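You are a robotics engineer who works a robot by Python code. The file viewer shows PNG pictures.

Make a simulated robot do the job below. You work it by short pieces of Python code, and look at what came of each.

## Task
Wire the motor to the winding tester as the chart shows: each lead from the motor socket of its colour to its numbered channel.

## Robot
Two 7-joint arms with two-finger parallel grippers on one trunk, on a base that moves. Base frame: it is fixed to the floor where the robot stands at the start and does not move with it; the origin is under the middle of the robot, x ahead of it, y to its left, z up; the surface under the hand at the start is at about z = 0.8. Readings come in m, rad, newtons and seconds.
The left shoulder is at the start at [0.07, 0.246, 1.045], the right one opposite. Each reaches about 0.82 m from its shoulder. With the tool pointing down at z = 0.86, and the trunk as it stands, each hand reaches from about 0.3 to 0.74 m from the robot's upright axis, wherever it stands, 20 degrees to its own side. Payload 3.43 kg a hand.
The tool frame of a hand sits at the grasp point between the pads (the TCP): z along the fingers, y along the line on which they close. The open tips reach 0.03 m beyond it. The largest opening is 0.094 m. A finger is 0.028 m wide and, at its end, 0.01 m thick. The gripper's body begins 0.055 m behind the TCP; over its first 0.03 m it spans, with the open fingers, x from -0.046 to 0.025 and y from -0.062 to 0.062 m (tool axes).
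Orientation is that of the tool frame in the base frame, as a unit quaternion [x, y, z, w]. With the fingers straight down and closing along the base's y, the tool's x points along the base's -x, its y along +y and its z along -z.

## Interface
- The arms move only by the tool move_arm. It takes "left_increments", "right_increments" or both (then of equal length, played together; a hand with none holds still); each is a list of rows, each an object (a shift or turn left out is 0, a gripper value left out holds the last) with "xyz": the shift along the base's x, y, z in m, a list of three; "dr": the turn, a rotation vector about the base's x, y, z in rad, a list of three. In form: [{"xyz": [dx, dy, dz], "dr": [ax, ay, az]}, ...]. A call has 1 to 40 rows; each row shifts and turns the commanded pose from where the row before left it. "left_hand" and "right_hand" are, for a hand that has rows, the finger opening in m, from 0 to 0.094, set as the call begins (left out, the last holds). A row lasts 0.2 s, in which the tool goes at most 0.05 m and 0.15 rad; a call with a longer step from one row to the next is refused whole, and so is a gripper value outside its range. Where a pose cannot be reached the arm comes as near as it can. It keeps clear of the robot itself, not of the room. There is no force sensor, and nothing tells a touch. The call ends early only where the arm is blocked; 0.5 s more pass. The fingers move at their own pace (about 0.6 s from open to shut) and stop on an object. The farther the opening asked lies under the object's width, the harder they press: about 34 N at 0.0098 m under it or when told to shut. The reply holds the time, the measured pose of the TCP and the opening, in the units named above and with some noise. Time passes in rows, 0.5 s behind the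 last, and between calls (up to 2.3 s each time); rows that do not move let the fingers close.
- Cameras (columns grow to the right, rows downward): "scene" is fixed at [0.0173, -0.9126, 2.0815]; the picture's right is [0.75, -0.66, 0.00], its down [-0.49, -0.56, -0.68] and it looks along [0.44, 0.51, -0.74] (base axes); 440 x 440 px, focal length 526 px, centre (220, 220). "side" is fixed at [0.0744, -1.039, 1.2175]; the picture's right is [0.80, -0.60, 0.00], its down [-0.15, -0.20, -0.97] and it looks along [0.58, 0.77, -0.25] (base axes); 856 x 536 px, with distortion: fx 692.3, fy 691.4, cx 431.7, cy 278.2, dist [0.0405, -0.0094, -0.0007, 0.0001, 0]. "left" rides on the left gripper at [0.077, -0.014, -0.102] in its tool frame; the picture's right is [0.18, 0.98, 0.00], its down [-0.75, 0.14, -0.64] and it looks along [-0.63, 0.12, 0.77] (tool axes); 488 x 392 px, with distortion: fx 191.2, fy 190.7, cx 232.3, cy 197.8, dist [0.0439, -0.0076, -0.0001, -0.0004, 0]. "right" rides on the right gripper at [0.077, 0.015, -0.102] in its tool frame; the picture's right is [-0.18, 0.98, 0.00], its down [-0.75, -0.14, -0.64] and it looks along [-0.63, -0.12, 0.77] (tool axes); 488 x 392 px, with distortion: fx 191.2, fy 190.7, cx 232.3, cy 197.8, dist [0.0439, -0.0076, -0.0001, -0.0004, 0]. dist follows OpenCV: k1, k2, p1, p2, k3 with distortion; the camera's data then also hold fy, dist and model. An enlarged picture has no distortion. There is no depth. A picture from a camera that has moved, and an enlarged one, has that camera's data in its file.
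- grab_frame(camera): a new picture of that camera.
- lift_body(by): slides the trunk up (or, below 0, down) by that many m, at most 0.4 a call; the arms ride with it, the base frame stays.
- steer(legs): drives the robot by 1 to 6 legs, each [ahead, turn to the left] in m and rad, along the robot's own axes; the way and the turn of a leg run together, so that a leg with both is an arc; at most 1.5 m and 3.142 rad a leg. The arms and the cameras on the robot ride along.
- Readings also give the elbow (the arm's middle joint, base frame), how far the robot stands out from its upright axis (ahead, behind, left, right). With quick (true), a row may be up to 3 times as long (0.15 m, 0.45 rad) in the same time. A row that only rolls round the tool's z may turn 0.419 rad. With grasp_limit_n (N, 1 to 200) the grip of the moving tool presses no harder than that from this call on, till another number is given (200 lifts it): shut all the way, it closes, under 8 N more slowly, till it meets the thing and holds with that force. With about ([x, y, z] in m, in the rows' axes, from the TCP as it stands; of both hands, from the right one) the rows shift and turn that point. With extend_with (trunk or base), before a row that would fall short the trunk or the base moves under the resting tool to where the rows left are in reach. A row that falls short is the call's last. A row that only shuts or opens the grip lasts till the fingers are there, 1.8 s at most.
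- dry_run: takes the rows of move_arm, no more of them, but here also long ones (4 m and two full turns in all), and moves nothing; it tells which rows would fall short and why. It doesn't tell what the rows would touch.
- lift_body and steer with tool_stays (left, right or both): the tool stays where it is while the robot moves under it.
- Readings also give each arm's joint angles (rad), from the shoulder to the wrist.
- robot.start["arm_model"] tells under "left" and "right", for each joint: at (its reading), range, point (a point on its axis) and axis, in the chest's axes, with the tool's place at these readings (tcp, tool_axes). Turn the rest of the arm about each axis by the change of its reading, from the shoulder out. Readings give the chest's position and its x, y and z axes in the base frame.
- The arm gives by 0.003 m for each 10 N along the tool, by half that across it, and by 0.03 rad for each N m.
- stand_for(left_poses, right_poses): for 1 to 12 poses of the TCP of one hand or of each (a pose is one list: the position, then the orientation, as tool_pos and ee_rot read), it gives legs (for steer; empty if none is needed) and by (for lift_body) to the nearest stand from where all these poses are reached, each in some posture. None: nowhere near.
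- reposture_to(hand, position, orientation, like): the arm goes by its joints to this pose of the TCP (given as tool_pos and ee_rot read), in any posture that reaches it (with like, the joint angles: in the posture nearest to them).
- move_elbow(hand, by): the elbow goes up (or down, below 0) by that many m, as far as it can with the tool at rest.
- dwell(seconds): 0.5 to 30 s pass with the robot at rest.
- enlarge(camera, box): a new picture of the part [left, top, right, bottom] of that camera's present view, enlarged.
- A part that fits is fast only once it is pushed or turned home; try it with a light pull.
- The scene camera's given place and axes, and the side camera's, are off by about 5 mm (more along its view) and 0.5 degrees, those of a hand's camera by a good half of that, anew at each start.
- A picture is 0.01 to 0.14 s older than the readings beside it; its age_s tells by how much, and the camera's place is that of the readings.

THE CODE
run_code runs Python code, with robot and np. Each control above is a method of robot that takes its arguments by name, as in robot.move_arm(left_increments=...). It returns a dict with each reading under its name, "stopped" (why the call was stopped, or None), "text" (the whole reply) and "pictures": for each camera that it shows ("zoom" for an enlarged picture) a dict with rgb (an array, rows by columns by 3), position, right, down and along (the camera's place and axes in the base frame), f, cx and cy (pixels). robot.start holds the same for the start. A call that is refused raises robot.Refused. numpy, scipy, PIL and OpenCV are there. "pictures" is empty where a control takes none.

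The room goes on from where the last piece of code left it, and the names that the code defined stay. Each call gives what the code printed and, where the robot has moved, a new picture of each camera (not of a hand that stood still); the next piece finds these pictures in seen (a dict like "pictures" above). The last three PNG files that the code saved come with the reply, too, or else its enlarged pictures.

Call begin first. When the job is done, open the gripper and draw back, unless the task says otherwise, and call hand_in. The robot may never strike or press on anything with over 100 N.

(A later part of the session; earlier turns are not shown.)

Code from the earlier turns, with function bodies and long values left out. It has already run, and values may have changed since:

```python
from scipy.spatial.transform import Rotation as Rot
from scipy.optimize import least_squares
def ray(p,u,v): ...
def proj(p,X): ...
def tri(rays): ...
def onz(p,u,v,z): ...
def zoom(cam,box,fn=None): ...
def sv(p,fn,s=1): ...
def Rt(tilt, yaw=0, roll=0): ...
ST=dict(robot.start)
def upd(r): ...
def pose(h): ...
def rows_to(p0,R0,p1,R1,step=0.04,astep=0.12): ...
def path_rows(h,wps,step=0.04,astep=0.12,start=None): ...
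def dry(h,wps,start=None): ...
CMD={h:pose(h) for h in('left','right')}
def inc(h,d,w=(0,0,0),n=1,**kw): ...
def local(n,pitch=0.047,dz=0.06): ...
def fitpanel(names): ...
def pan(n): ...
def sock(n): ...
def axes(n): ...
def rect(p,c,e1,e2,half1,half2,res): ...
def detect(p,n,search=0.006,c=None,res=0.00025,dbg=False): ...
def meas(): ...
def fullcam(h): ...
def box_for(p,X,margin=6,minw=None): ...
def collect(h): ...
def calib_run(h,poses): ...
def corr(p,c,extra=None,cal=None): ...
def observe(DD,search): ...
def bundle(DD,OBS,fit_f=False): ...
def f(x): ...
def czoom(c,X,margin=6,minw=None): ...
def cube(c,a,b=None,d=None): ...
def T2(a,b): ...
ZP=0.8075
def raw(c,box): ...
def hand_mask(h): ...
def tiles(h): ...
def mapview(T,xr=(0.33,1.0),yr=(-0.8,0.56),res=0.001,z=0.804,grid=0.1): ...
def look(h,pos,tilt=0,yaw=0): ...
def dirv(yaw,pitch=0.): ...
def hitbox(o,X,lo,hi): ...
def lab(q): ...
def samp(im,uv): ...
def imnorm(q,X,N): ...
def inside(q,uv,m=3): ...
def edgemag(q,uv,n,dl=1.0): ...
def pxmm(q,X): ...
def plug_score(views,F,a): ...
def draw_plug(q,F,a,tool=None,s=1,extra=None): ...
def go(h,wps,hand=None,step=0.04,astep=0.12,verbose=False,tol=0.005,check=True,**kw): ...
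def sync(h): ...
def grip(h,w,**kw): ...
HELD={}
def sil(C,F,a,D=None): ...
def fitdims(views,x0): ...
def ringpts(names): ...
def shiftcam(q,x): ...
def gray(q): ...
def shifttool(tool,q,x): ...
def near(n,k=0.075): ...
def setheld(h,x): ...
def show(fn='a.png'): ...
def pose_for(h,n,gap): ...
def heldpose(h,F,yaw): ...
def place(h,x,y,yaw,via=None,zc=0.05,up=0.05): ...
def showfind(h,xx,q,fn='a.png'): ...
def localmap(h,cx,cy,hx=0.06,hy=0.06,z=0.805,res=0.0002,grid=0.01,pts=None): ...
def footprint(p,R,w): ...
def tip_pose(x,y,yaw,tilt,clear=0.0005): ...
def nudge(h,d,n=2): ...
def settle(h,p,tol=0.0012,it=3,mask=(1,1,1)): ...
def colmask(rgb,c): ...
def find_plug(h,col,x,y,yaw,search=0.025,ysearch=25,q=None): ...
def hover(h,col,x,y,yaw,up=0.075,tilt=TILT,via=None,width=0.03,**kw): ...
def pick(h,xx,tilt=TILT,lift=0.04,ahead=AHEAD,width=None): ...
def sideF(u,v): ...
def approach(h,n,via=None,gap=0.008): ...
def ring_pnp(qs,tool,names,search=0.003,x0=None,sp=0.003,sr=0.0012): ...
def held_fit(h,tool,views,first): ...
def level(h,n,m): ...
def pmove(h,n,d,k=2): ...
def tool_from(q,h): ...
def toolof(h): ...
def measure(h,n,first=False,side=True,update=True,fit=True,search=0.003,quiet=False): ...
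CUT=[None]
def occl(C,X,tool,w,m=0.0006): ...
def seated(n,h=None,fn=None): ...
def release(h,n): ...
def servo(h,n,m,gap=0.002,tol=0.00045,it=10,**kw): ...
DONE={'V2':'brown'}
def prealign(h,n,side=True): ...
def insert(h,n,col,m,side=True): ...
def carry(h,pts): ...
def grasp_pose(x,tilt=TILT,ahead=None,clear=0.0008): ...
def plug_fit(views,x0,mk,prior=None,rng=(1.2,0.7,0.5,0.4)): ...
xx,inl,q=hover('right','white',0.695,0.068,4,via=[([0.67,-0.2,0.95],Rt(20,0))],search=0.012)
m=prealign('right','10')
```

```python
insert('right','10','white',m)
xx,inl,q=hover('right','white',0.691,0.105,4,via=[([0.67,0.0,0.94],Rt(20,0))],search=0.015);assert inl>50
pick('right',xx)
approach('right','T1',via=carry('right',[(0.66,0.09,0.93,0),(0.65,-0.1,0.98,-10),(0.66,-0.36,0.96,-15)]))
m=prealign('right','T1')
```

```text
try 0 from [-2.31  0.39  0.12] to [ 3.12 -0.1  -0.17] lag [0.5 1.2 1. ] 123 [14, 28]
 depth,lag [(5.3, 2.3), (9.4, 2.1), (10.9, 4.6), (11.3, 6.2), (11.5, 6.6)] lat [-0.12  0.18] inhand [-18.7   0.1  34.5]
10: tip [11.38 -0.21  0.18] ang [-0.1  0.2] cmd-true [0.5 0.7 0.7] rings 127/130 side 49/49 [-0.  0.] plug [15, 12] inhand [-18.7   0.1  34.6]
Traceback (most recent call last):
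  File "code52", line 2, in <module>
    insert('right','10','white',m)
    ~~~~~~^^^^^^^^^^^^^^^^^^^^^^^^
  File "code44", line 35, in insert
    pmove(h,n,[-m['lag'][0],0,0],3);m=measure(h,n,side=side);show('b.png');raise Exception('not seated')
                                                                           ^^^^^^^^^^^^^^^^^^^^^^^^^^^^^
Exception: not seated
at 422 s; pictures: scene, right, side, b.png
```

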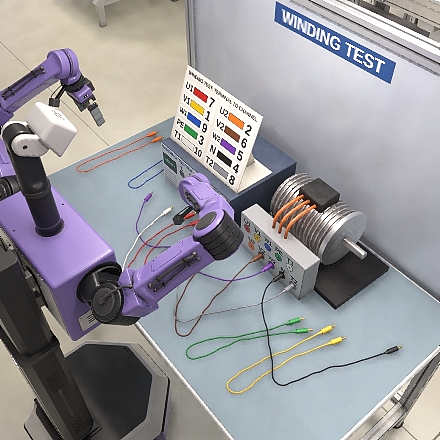

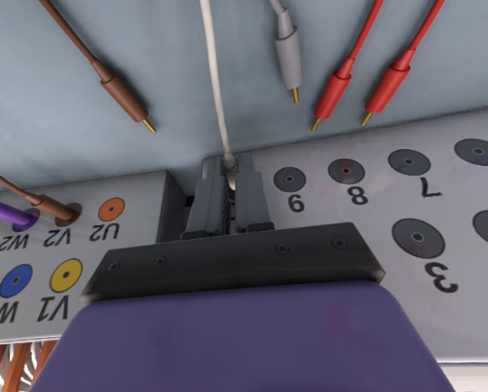

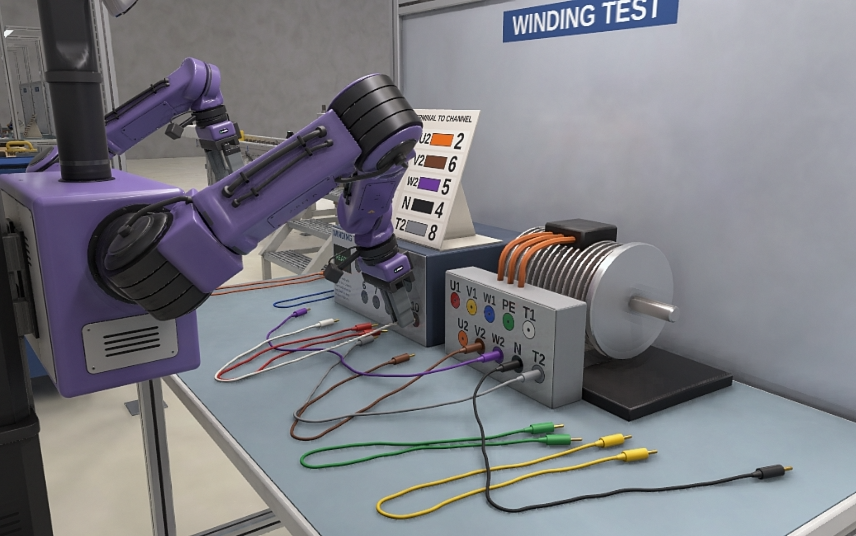

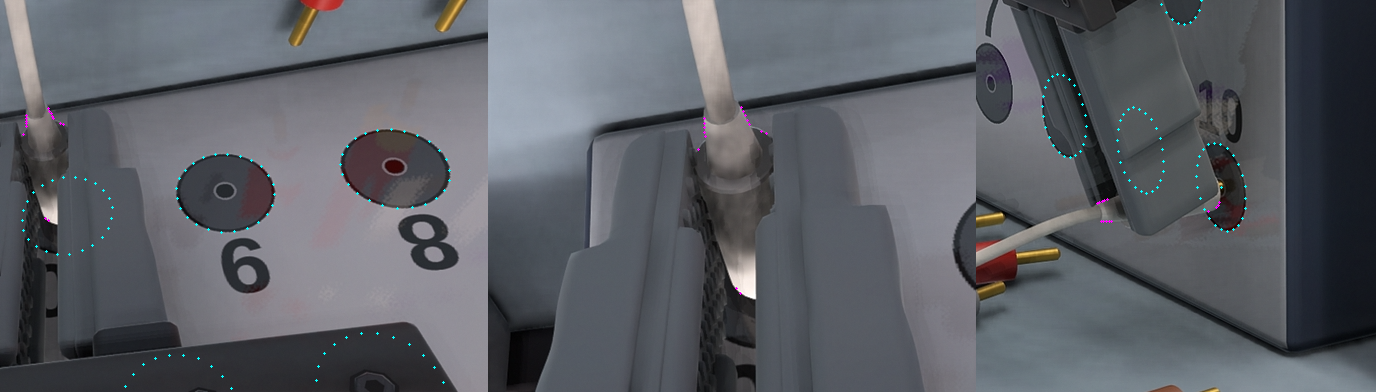

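```python
def push_home(h,n,col,m,l0,side=True,maxlag=0.009):
    kw=dict(side=side,quiet=True);log=[]
    for i in range(18):
        d0=m['e'][0];lag=m['lag'][0]-l0[0]*0.5;lim=maxlag if d0<0.0148 else 0.0062
        st=min(0.004 if lag<0.003 else 0.002,max(0.0015,0.0159-d0+0.001),max(lim-lag,0))
        if st<0.0004: break
        lat=-(m['lag'][1:]-l0[1:]*0.5)*0.3
        pmove(h,n,[st,lat[0],lat[1]],3);m=measure(h,n,**kw);log.append((round(m['e'][0]*1000,1),round(m['lag'][0]*1000,1)))
        if m['e'][0]>0.0152 and m['e'][0]-d0<0.0004 and m['lag'][0]>0.004: break
    print(' depth,lag',[(float(a),float(b)) for a,b in log],'lat',np.round(m['e'][1:]*1000,2),'inhand',np.round(HELD[h]['F']*1000,1))
    if m['e'][0]<0.0150:
        pmove(h,n,[-m['lag'][0],0,0],3);m=measure(h,n,side=side);show('b.png');raise Exception('not seated')
    pmove(h,n,[-m['lag'][0]-0.0012,-m['lag'][1]*0.5,-m['lag'][2]*0.5],4);m=measure(h,n,**kw);print(' pull: depth',round(m['e'][0]*1000,2),'lag',np.round(m['lag']*1000,1))
    if m['e'][0]<0.0150: show('b.png');raise Exception('came out')
    pmove(h,n,[-m['lag'][0]+0.001,0,0],2)
    release(h,n);x=seated(n,h,'b.png');DONE[n]=col;return x
def insert(h,n,col,m,side=True):
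    CUT[0]=n;kw=dict(side=side,quiet=True)
    for att in range(4):
        m=servo(h,n,m,**kw);e0=m['e'].copy();l0=m['lag'].copy()
        pmove(h,n,[0.0025-e0[0],-e0[1]*0.5,-e0[2]*0.5],3);m=measure(h,n,**kw)
        print(' try',att,'from',np.round(e0*1000,2),'to',np.round(m['e']*1000,2),'lag',np.round(m['lag']*1000,1),m['ni'],m['inl'])
        if m['e'][0]>0.0012: break
        if np.hypot(*m['e'][1:])<0.0006:
            pmove(h,n,[0.001,0,0],2);m=measure(h,n,**kw);print('   more',np.round(m['e']*1000,2))
            if m['e'][0]>0.0012: break
        pmove(h,n,[-0.005,0,0],3);m=measure(h,n,**kw)
    else: show('b.png');raise Exception('no entry')
    return push_home(h,n,col,m,l0,side)
m=measure('right','10');push_home('right','10','white',m,np.array([0.0008,0.0008,0.0005]))
```

```text
10: tip [11.46 -0.13  0.15] ang [0.1 0.1] cmd-true [0.3 0.8 0.8] rings 127/130 side 44/44 [-0.   0.1] plug [15, 10] inhand [-18.7   0.1  34.4]
 depth,lag [(11.6, 4.0), (11.5, 6.2), (14.6, 5.0), (15.8, 5.8), (16.1, 6.3)] lat [-0.07 -0.19] inhand [-18.8   0.1  34.6]
 pull: depth 15.92 lag [-0.7  0.3  0.7]
10 face offset mm [-0.26 -0.06  0.06] ang [0.3 0.2] [37, 44]
at 434 s; pictures: scene, right, side, b.png
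```

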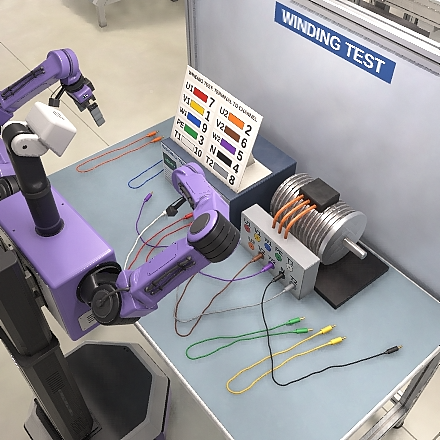

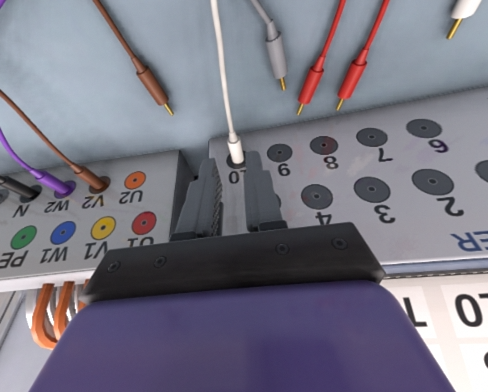

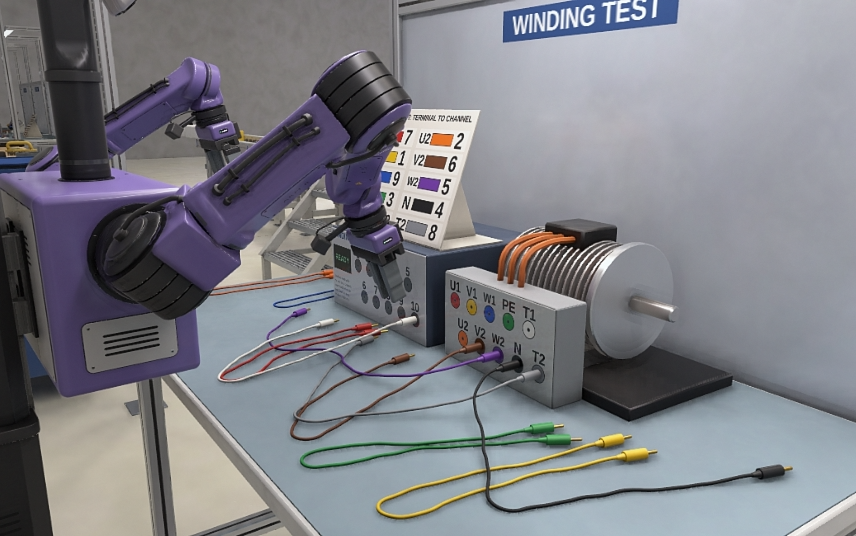

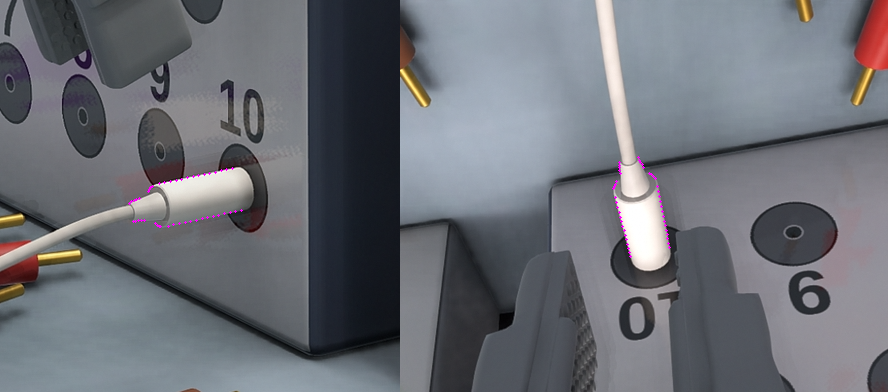

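```python
F0=sideF(333,321);print(F0)
xx,inl,q=hover('right','white',0.691,0.105,4,via=[([0.67,0.0,0.94],Rt(20,0))],search=0.02);assert inl>50
pick('right',xx)
approach('right','T1',via=carry('right',[(0.66,0.09,0.93,0),(0.65,-0.1,0.98,-10),(0.66,-0.36,0.96,-15)]))
m=prealign('right','T1')
```

```text
[0.6943 0.1068 0.8075]
white plug [0.6919 0.1043] 5.7 inl 83
picked: err [-0.5 -1.8 -0.5] w 0.0111 0.0111 elbow [0.5269, -0.1943, 1.2046] chest z 1.0415
T1: tip [-8.76 -0.23  0.28] ang [-0.2  0.9] cmd-true [-0.  -0.   1.2] rings 242/258 side 216/232 [0.  0.1] plug [12, 35] inhand [-17.8   0.1  33.5]
T1: tip [-8.72  0.11 -0.44] ang [0.4 0. ] cmd-true [-0.2 -0.1  2. ] rings 243/252 side 215/229 [0. 0.] plug [11, 38] inhand [-17.6   0.1  33.4]
at 450 s; pictures: scene, right, side, a.png
```

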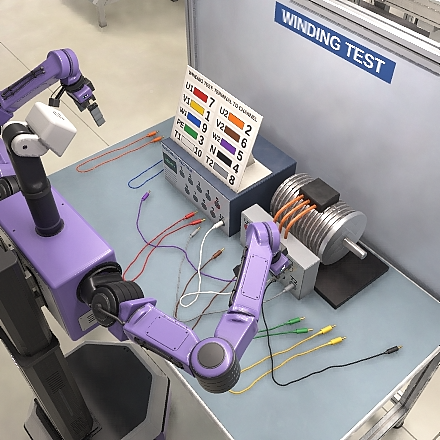

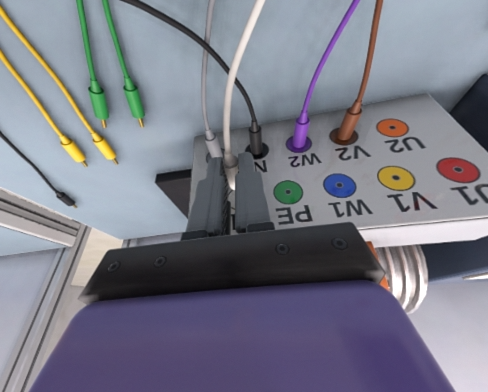

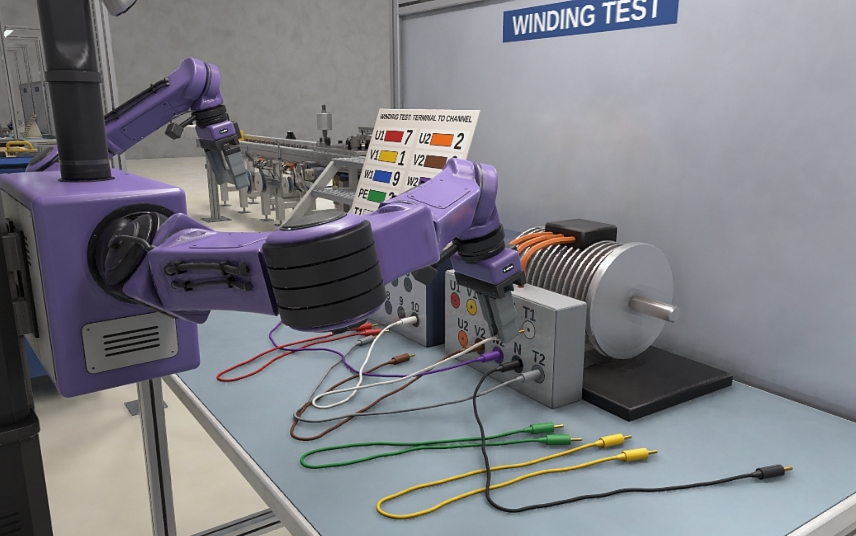

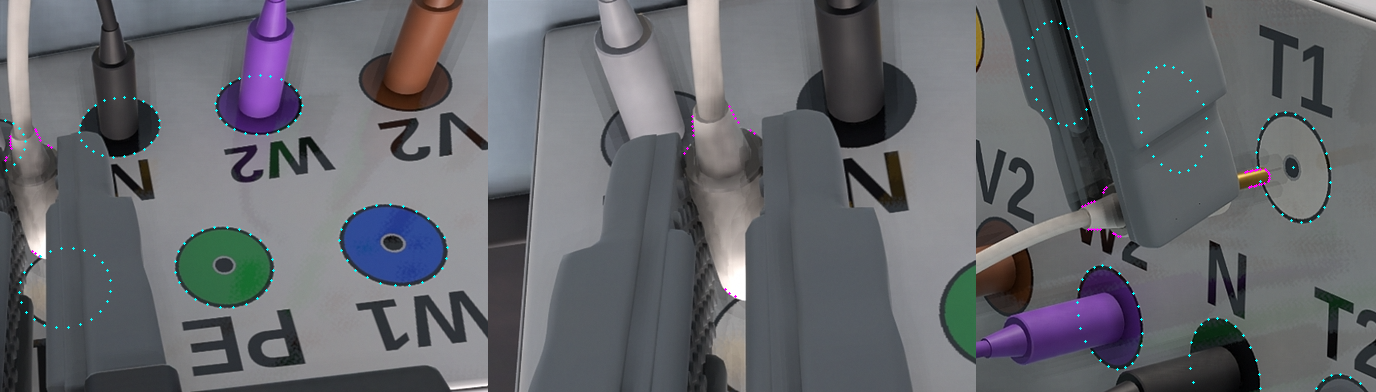

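```python
insert('right','T1','white',m)
go('right',[([0.66,-0.3,1.02],Rt(10,0))])
T=[look('right',[0.62,-0.10,1.02],-3),look('right',[0.60,0.10,1.02],-5,20)]
sv(mapview(T,xr=(0.42,0.78),yr=(-0.36,0.32),res=0.0007,grid=0.05),'a.png')
```

```text
try 0 from [-2.94  0.24  0.18] to [ 1.95 -0.34  0.34] lag [1.1 0.4 1.2] 285 [13, 21]
 depth,lag [(5.2, 1.7), (9.2, 1.8), (11.1, 3.7), (14.1, 2.5), (15.5, 3.8), (15.9, 4.5), (16.0, 5.3)] lat [0.1  0.68] inhand [-16.9   0.1  32.7]
 pull: depth 15.89 lag [-0.8 -0.   0.9]
T1 face offset mm [-0.32  0.01 -0.07] ang [0.4 0.4] [42, 40]
at 476 s; pictures: scene, right, side, b.png, a.png
```

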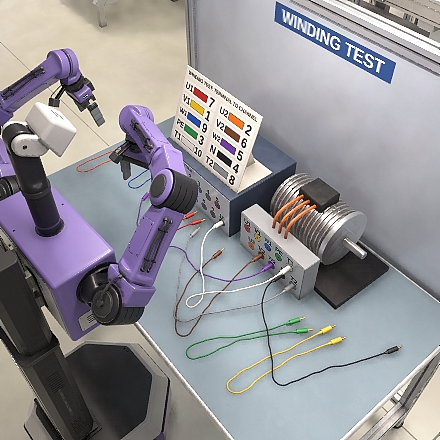

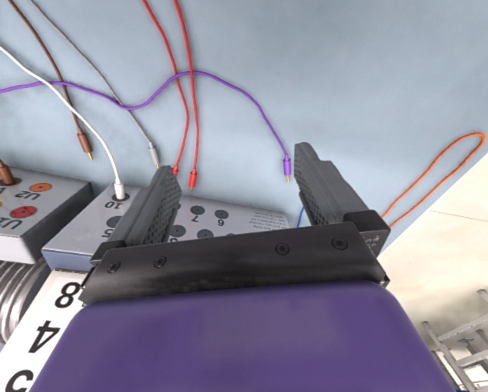

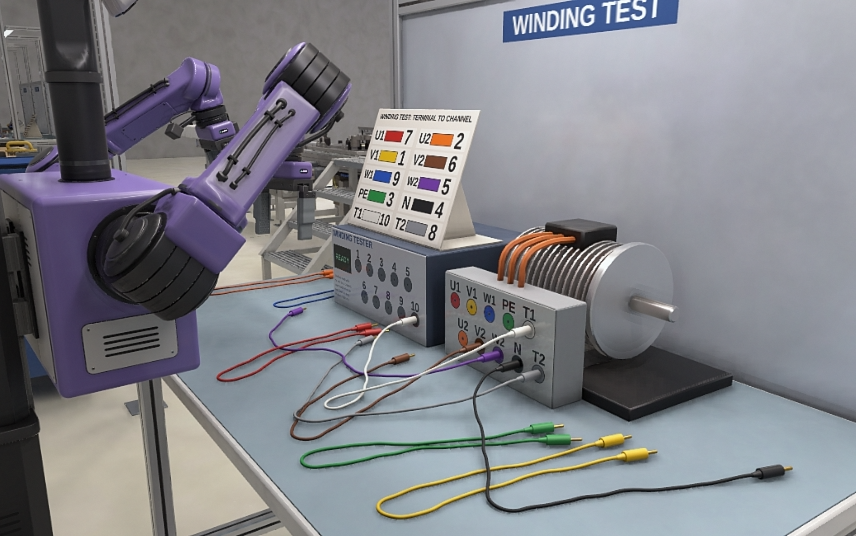

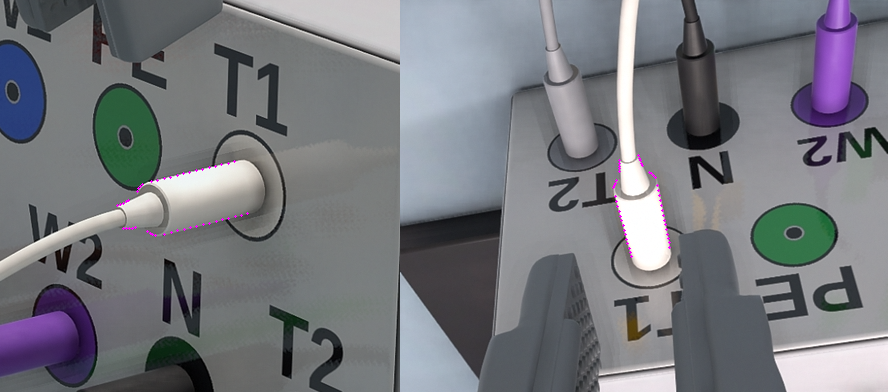

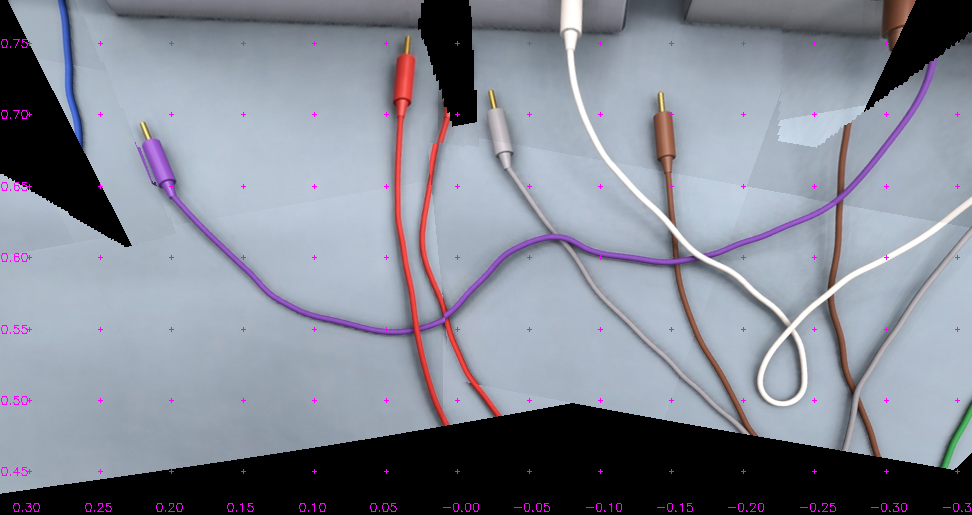

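```python
xx,inl,q=hover('right','red',0.74,0.036,-2,search=0.012);assert inl>50
pick('right',xx,width=0.026)
place('right',0.722,0.155,15,via=carry('right',[(0.72,0.04,0.85,0)]))
xx,inl,q=hover('right','red',0.73,0.0,-12,via=[([0.68,0.1,0.92],Rt(20,0))],search=0.015);showfind('right',xx,q,'c.png');assert inl>50
sv(localmap('right',0.70,-0.005,0.05,0.05,ZP,0.0003,pts=footprint(*grasp_pose(xx),0.024)),'b.png')
```

```text
red plug [0.7359 0.0356] -5.4 inl 85
picked: err [ 0.9 -1.2  0.8] w 0.0114 0.0114 elbow [0.5182, -0.2176, 1.2206] chest z 1.041
red plug [ 0.7377 -0.0023] -11.9 inl 89
at 492 s; pictures: scene, right, side, c.png, b.png
```

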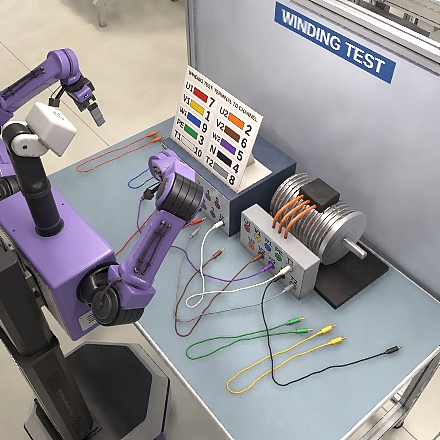

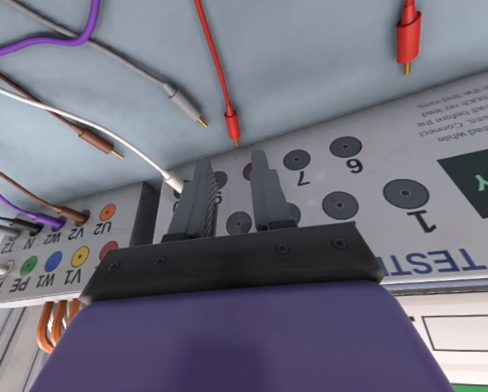

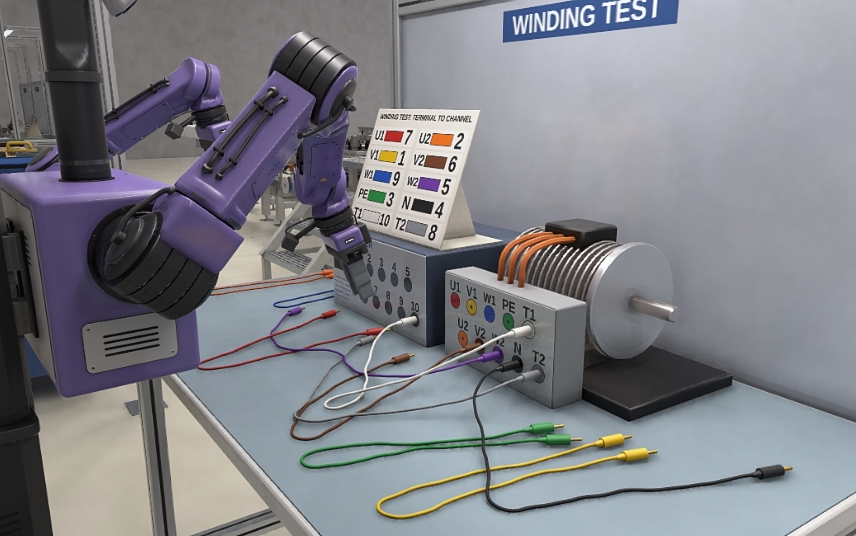

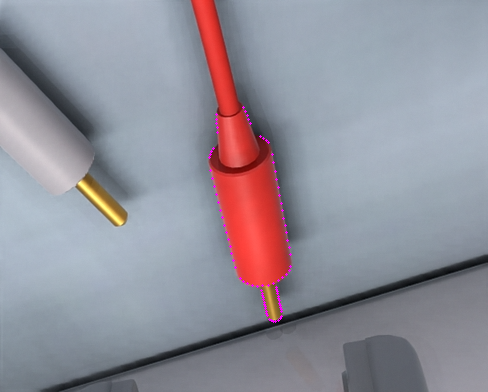

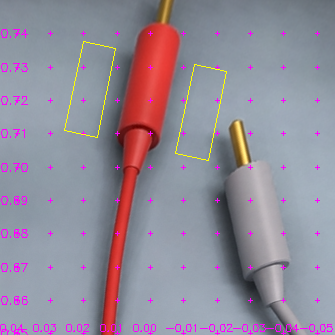

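```python
pick('right',xx,width=0.024)
approach('right','7',via=carry('right',[(0.715,0.01,0.86,-8)]))
m=prealign('right','7')
assert m['inl'][1]>22 and m['inl'][0]>10
insert('right','7','red',m)
xx,inl,q=hover('right','grey',0.70,-0.026,13,search=0.015);assert inl>50
sv(localmap('right',0.68,-0.03,0.06,0.06,ZP,0.0003,pts=footprint(*grasp_pose(xx),0.024)),'c.png')
```

```text
picked: err [0.2 1.1 0.7] w 0.0116 0.0116 elbow [0.5111, -0.2334, 1.2317] chest z 1.0406
7: tip [-6.01 -1.01 -1.3 ] ang [ 0.  -0.1] cmd-true [-0.6  0.9  0.9] rings 129/138 side 387/398 [-0. -0.] plug [19, 49] inhand [-19.    0.   36.1]
7: tip [-6.03 -1.02 -1.32] ang [ 0.  -0.1] cmd-true [-0.5  0.9  1. ] rings 134/138 side 384/403 [-0. -0.] plug [22, 48] inhand [-19.    0.   36.1]
 try 0 from [-1.62  0.25  0.03] to [ 1.72 -0.48  0.29] lag [ 1.1  1.6 -0.7] 128 [22, 38]
 depth,lag [(4.7, 2.2), (8.8, 2.1), (10.4, 4.2), (11.3, 5.3), (14.1, 4.4), (15.4, 5.0), (16.1, 5.3), (16.1, 6.1)] lat [-0.12 -0.05] inhand [-18.7   0.1  35.5]
 pull: depth 16.17 lag [-0.9  0.3  0.2]
7 face offset mm [0.2  0.02 0.13] ang [0.2 0. ] [46, 46]
grey plug [ 0.6979 -0.0282] 12.2 inl 74
at 525 s; pictures: scene, right, side, a.png, b.png, c.png
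```

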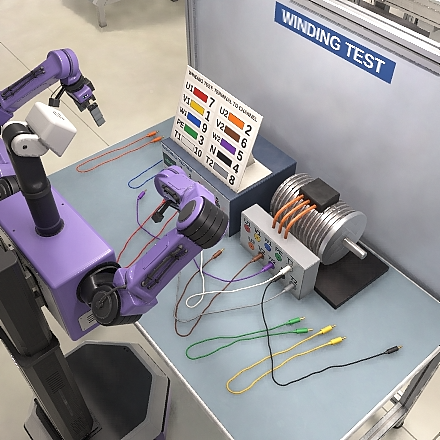

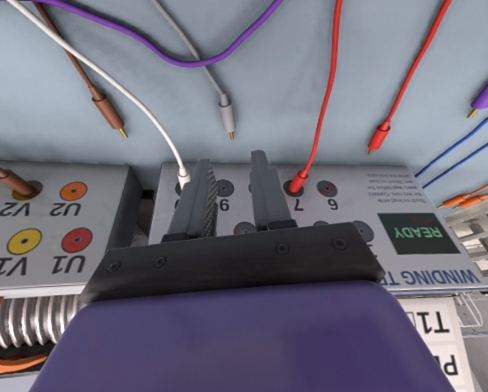

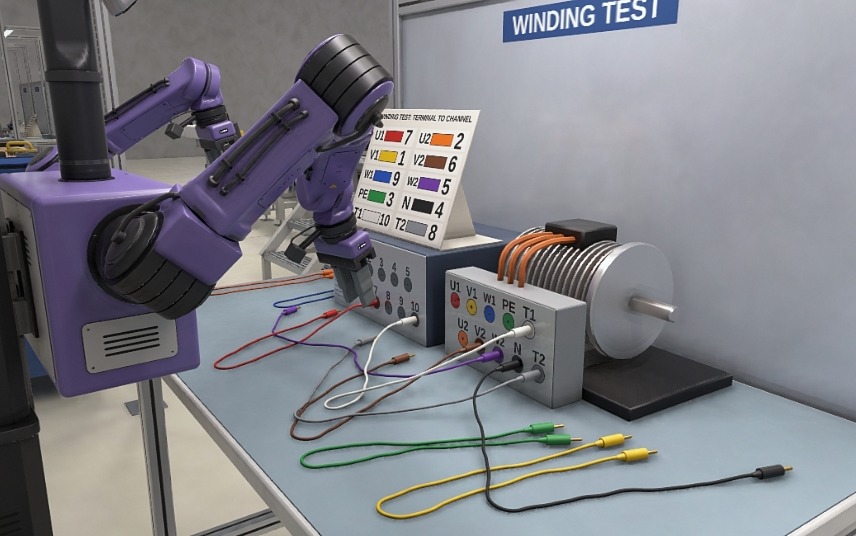

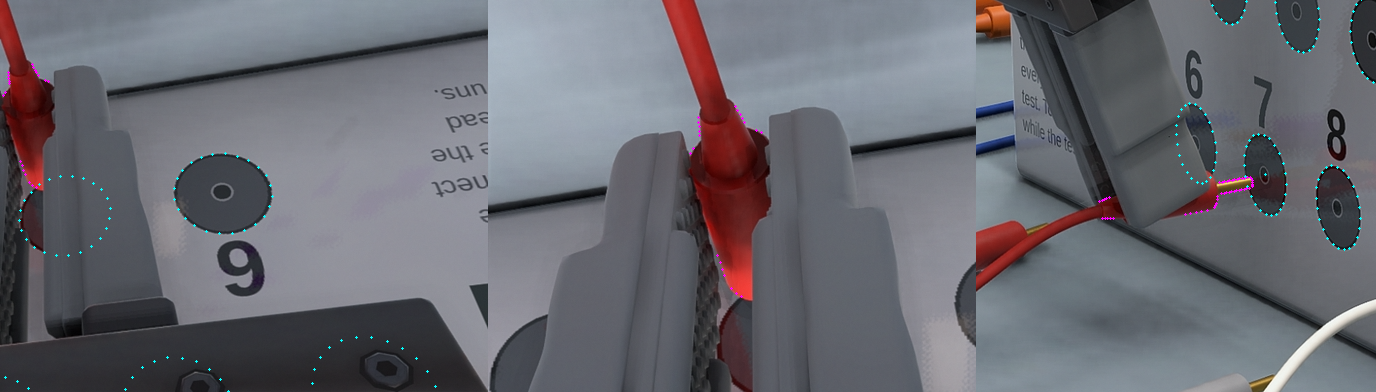

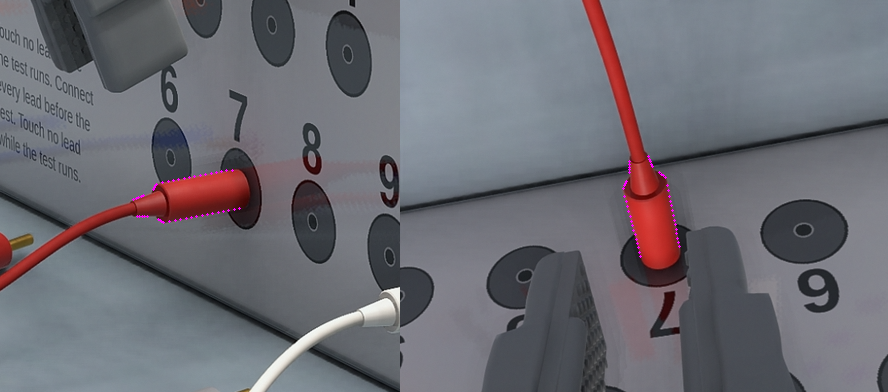

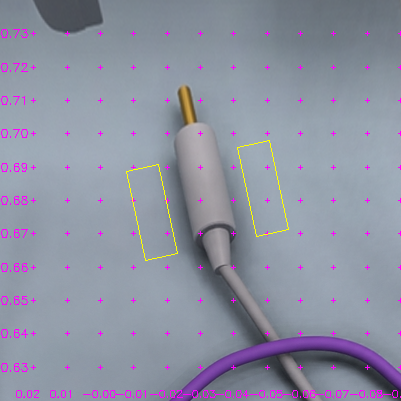

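```python
pick('right',xx,width=0.024)
approach('right','8',via=carry('right',[(0.70,-0.01,0.86,5)]))
m=prealign('right','8')
assert m['inl'][1]>22 and m['inl'][0]>10
insert('right','8','grey',m)
xx,inl,q=hover('right','brown',0.70,-0.146,3,via=[([0.69,-0.06,0.94],Rt(20,0))],search=0.02);assert inl>50
sv(localmap('right',0.68,-0.146,0.06,0.06,ZP,0.0003,pts=footprint(*grasp_pose(xx),0.024)),'c.png')
```

```text
picked: err [-1.   0.8 -1.4] w 0.0109 0.0109 elbow [0.5005, -0.3125, 1.231] chest z 1.0426
8: tip [-6.95 -0.7  -1.43] ang [ 0.2 -0.5] cmd-true [1.  0.7 0.8] rings 171/181 side 379/395 [ 0. -0.] plug [13, 47] inhand [-20.2   0.1  35.6]
8: tip [-6.95 -0.75 -1.31] ang [ 0.2 -0.6] cmd-true [0.8 0.7 0.4] rings 170/179 side 372/390 [ 0.1 -0. ] plug [10, 49] inhand [-20.2   0.   35.7]
Traceback (most recent call last):
  File "code58", line 5, in <module>
    assert m['inl'][1]>22 and m['inl'][0]>10
           ^^^^^^^^^^^^^^^^^^^^^^^^^^^^^^^^^
AssertionError
at 534 s; pictures: scene, right, side, a.png
```

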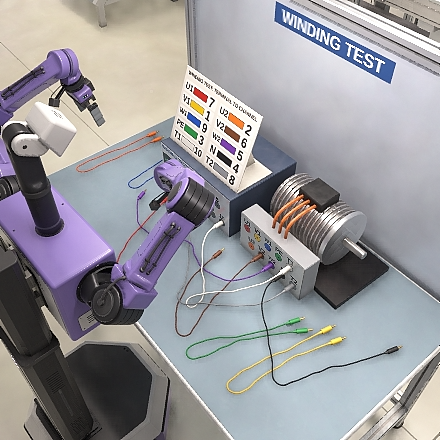

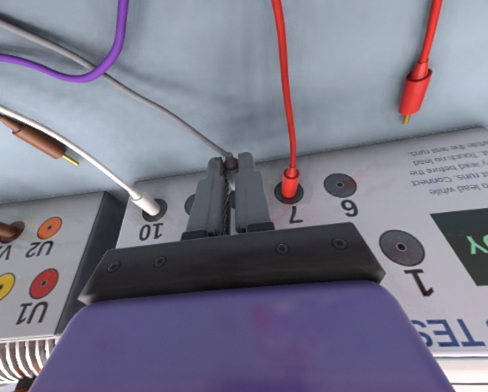

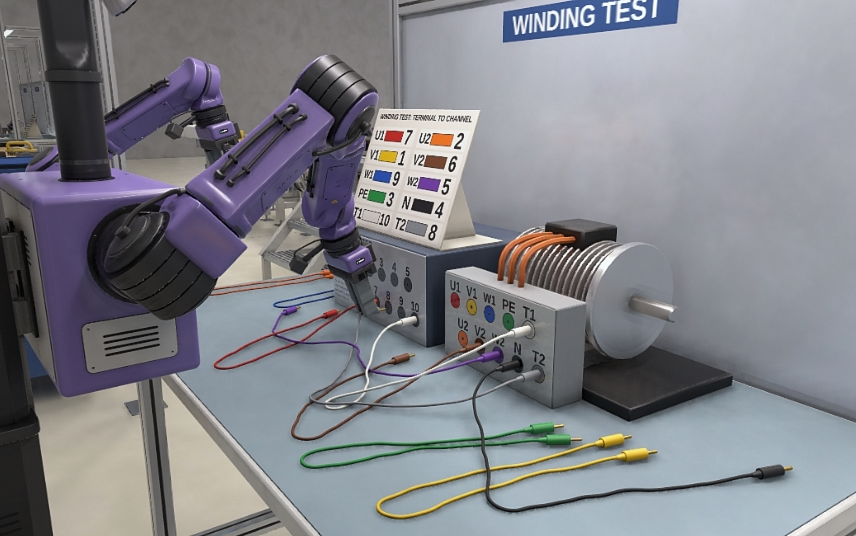

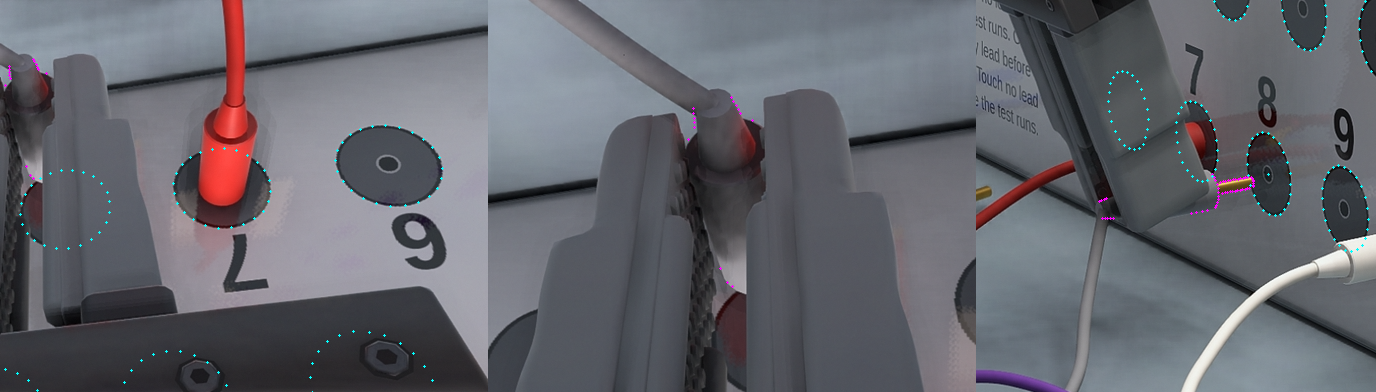

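```python
insert('right','8','grey',m)
xx,inl,q=hover('right','brown',0.70,-0.146,3,via=[([0.69,-0.06,0.94],Rt(20,0))],search=0.02);assert inl>50
sv(localmap('right',0.68,-0.146,0.06,0.06,ZP,0.0003,pts=footprint(*grasp_pose(xx),0.024)),'c.png')
```

```text
try 0 from [-2.34 -0.05 -0.32] to [ 2.35 -0.49 -0.02] lag [1.1 1.2 0.5] 157 [14, 38]
 depth,lag [(5.2, 2.0), (9.3, 1.9), (10.7, 4.4), (11.6, 5.4), (15.3, 4.0), (15.8, 5.1), (15.9, 6.5)] lat [-0.12 -0.31] inhand [-20.4   0.1  35.7]
 pull: depth 15.99 lag [-1.   0.1  0.6]
8 face offset mm [ 0.13 -0.    0.17] ang [ 0.1 -0.3] [41, 37]
brown plug [ 0.6968 -0.145 ] 5.2 inl 74
at 557 s; pictures: scene, right, side, b.png, c.png
```

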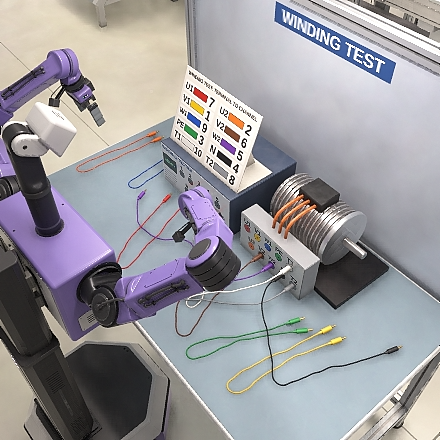

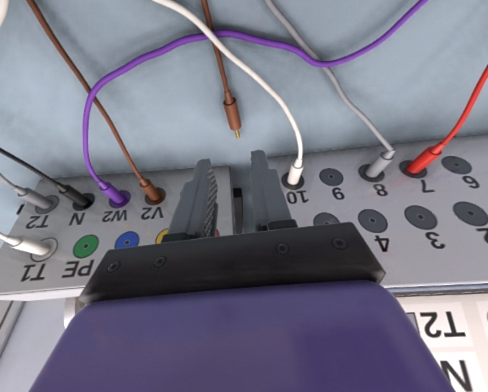

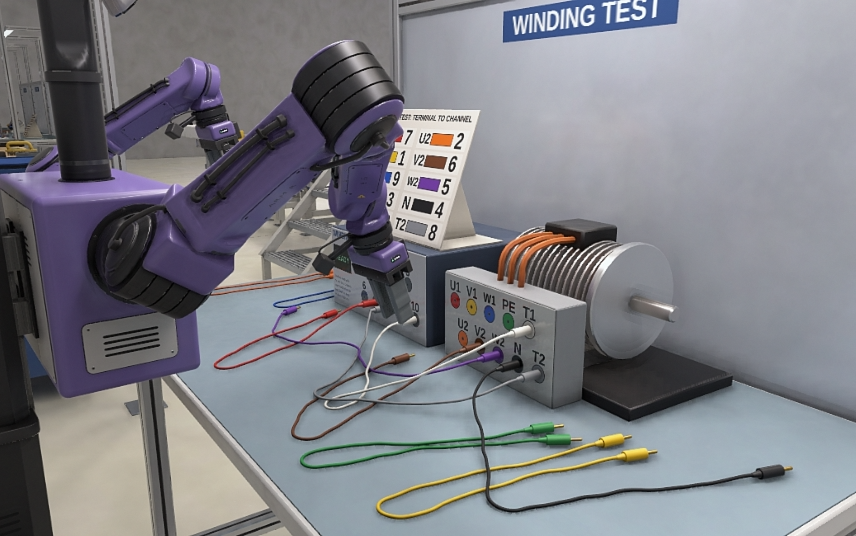

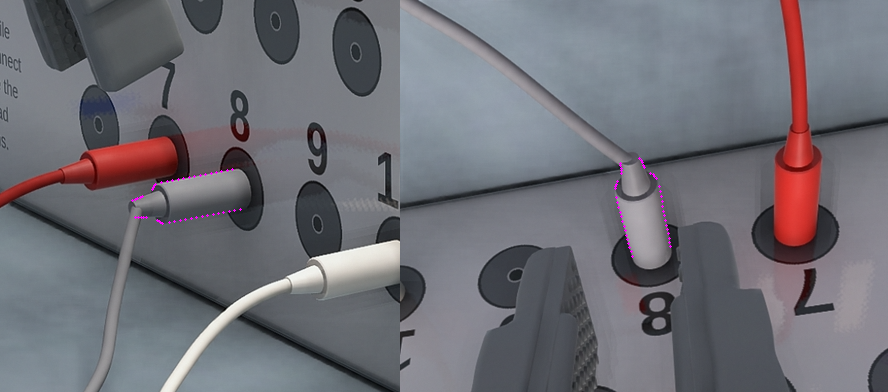

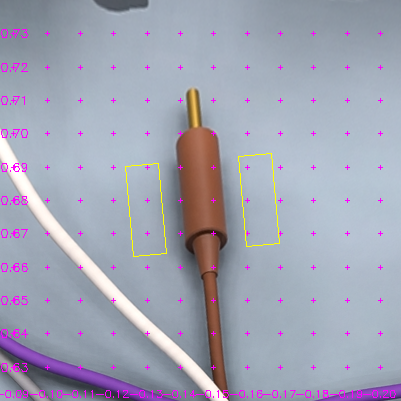

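```python
pick('right',xx,width=0.024)
go('right',carry('right',[(0.71,-0.14,0.885,5),(0.70,-0.05,0.89,20),(0.68,0.04,0.89,25)]),step=0.02)
print(ST['right_grip_width']);sv(zoom('side',[200,260,560,470]),'a.png')
```

```text
picked: err [ 0.5 -0.1  0.6] w 0.0112 0.0112 elbow [0.4551, -0.4067, 1.2166] chest z 1.0402
0.0112
at 565 s; pictures: scene, right, side, a.png
```

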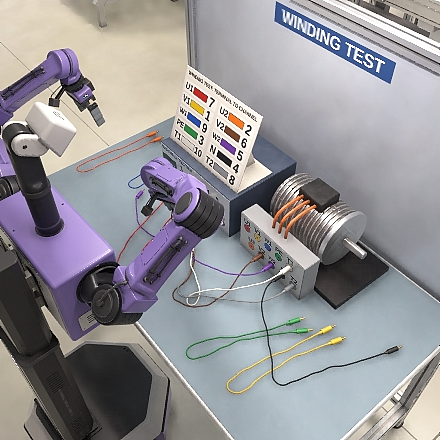

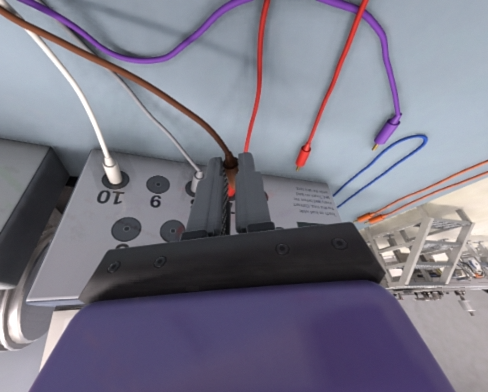

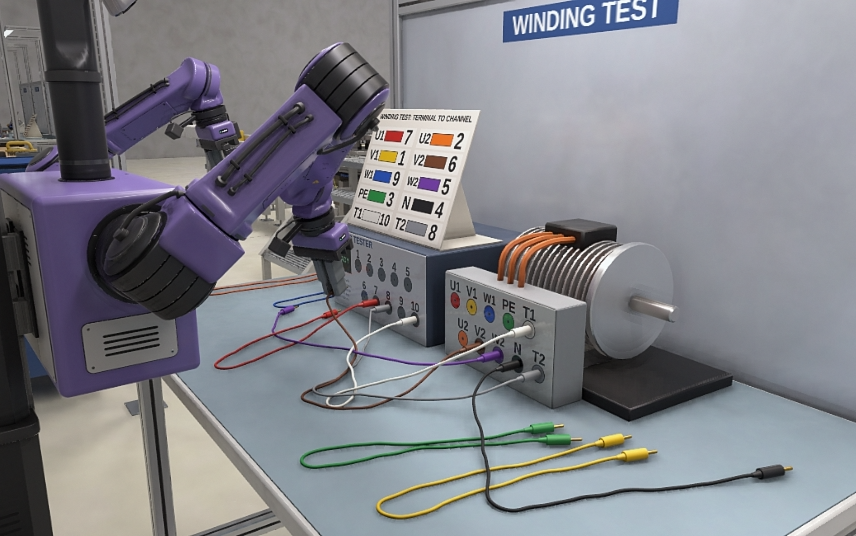

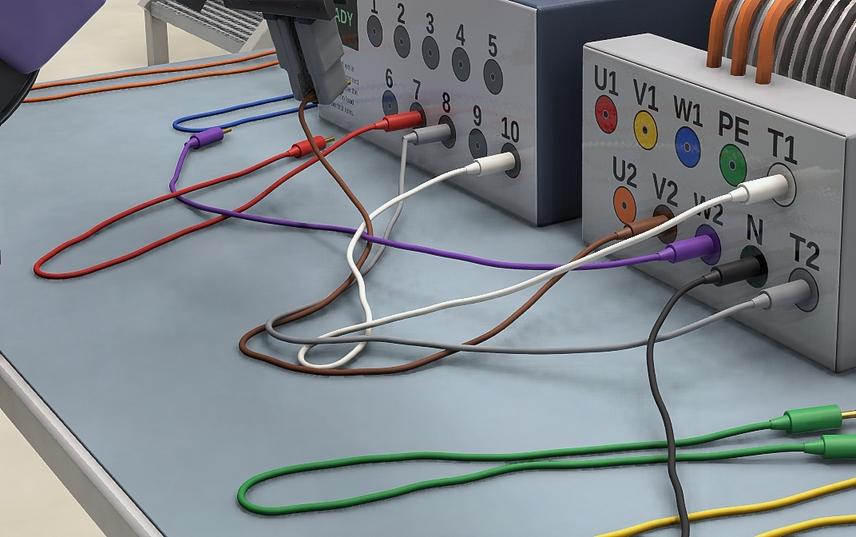

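```python
approach('right','6',via=carry('right',[(0.70,0.10,0.875,10)]))
m=prealign('right','6')
assert m['inl'][1]>22 and m['inl'][0]>8
insert('right','6','brown',m)
```

```text
6: tip [-6.67 -1.11 -0.05] ang [ 0.1 -0.6] cmd-true [0.5 1.2 0.4] rings 72/78 side 324/340 [-0.1 -0.1] plug [19, 47] inhand [-19.2   0.1  35.4]
6: tip [-6.76 -1.02 -0.06] ang [ 0.1 -0.7] cmd-true [0.6 1.1 0.3] rings 72/77 side 331/340 [ 0.1 -0. ] plug [19, 47] inhand [-19.2   0.2  35.4]
 try 0 from [-1.73 -0.01 -0.19] to [ 2.35 -0.21 -0.33] lag [ 1.3  1.5 -0.1] 63 [19, 39]
Traceback (most recent call last):
  File "code53", line 9, in push_home
    pmove(h,n,[st,lat[0],lat[1]],3);m=measure(h,n,**kw);log.append((round(m['e'][0]*1000,1),round(m['lag'][0]*1000,1)))
    ~~~~~^^^^^^^^^^^^^^^^^^^^^^^^^^
  File "code39", line 18, in pmove
    def pmove(h,n,d,k=2): nudge(h,np.array(axes(n)).T@np.array(d),k)
                          ~~~~~^^^^^^^^^^^^^^^^^^^^^^^^^^^^^^^^^^^^^
  File "code34", line 3, in nudge
    p,R=CMD[h];d=np.array(d,float);return go(h,[(p+d,R)],step=max(np.linalg.norm(d)/n,1e-6)*1.0001,check=False,tol=0.008)
                                          ~~^^^^^^^^^^^^^^^^^^^^^^^^^^^^^^^^^^^^^^^^^^^^^^^^^^^^^^^^^^^^^^^^^^^^^^^^^^^^^
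  File "code26", line 18, in go
    CMD[h]=(pm,Rm); raise Exception('ARRIVAL err %s %s\n'%(e,ea)+r['text'])
                    ^^^^^^^^^^^^^^^^^^^^^^^^^^^^^^^^^^^^^^^^^^^^^^^^^^^^^^^
Exception: ARRIVAL err [-0.0082 -0.      0.0006] [-0.0961  0.8888  0.2021]
time_s: 580.4
left_tool_pos: [0.6191, 0.4007, 1.0805]
left_ee_rot: [-0.002, 0.991, 0.002, 0.131]
left_grip_width: 0.0937
left_joint angles: [2.731, 1.485, 1.058, 1.995, -0.419, -2.424, 1.454]
left_elbow: [0.3229, 0.5336, 1.0813]
right_tool_pos: [0.7297, 0.1032, 0.8737]
right_ee_rot: [0.017, 0.986, -0.004, 0.166]
right_grip_width: 0.0112
right_joint angles: [2.192, -0.195, 0.925, 1.391, -0.771, -1.161, 1.693]
right_elbow: [0.5287, -0.1654, 1.1888]
right joints allow a turn about the tool's z of: [0.873, -5.061]
trunk travel left (down, up): [-0.622, 0.218]
robot x, y, heading: [0.2177, -0.001, -0.0]
stands out: [0.536, 0.272, 0.599, 0.31]
chest position: [0.2179, 0.0005, 1.0417]
chest axes: [[1.0, 0.0022, 0.0018], [-0.0022, 1.0, -0.0003], [-0.0018, 0.0002, 1.0]]
at 580 s; pictures: scene, right, side, a.png
```

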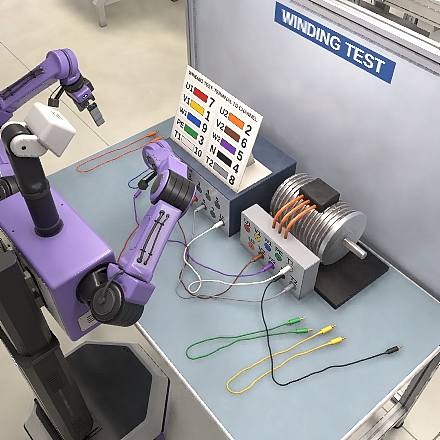

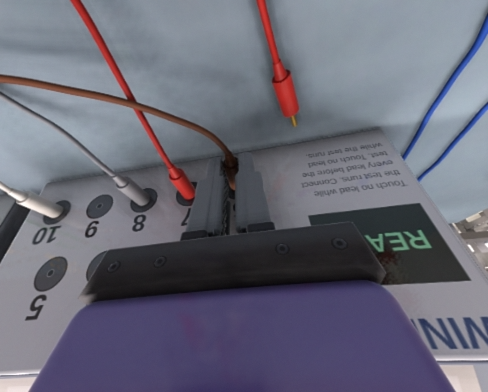

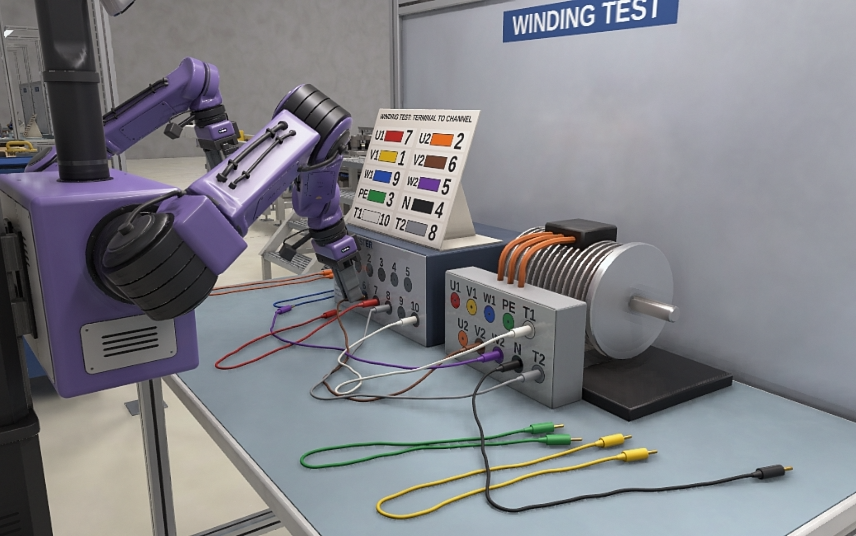

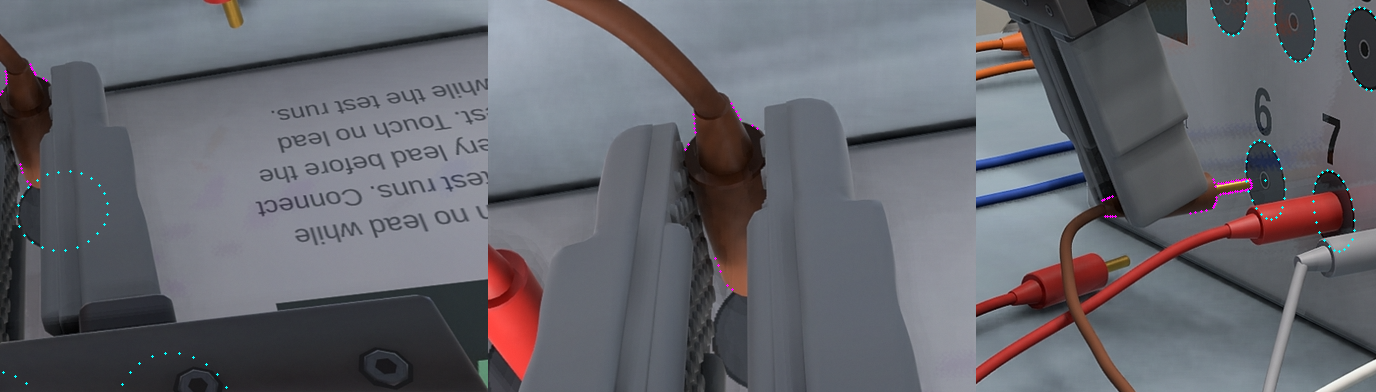

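```python
p,R=CMD['right'];CMD['right']=(p-np.array([-0.0082,0,0.0006]),Rot.from_rotvec(np.radians([-0.0961,0.8888,0.2021])).inv()*R)
def nudge(h,d,n=2):
    p,R=CMD[h];d=np.array(d,float);return go(h,[(p+d,R)],step=max(np.linalg.norm(d)/n,1e-6)*1.0001,check=False,tol=0.013)
m=measure('right','6');show()
```

```text
6: tip [11.85 -0.09  0.14] ang [ 0.1 -0.7] cmd-true [ 7.2  0.7 -0.3] rings 76/78 side 270/291 [-0.1 -0. ] plug [19, 22] inhand [-19.5   0.1  35.4]
at 581 s; pictures: scene, side, a.png
```

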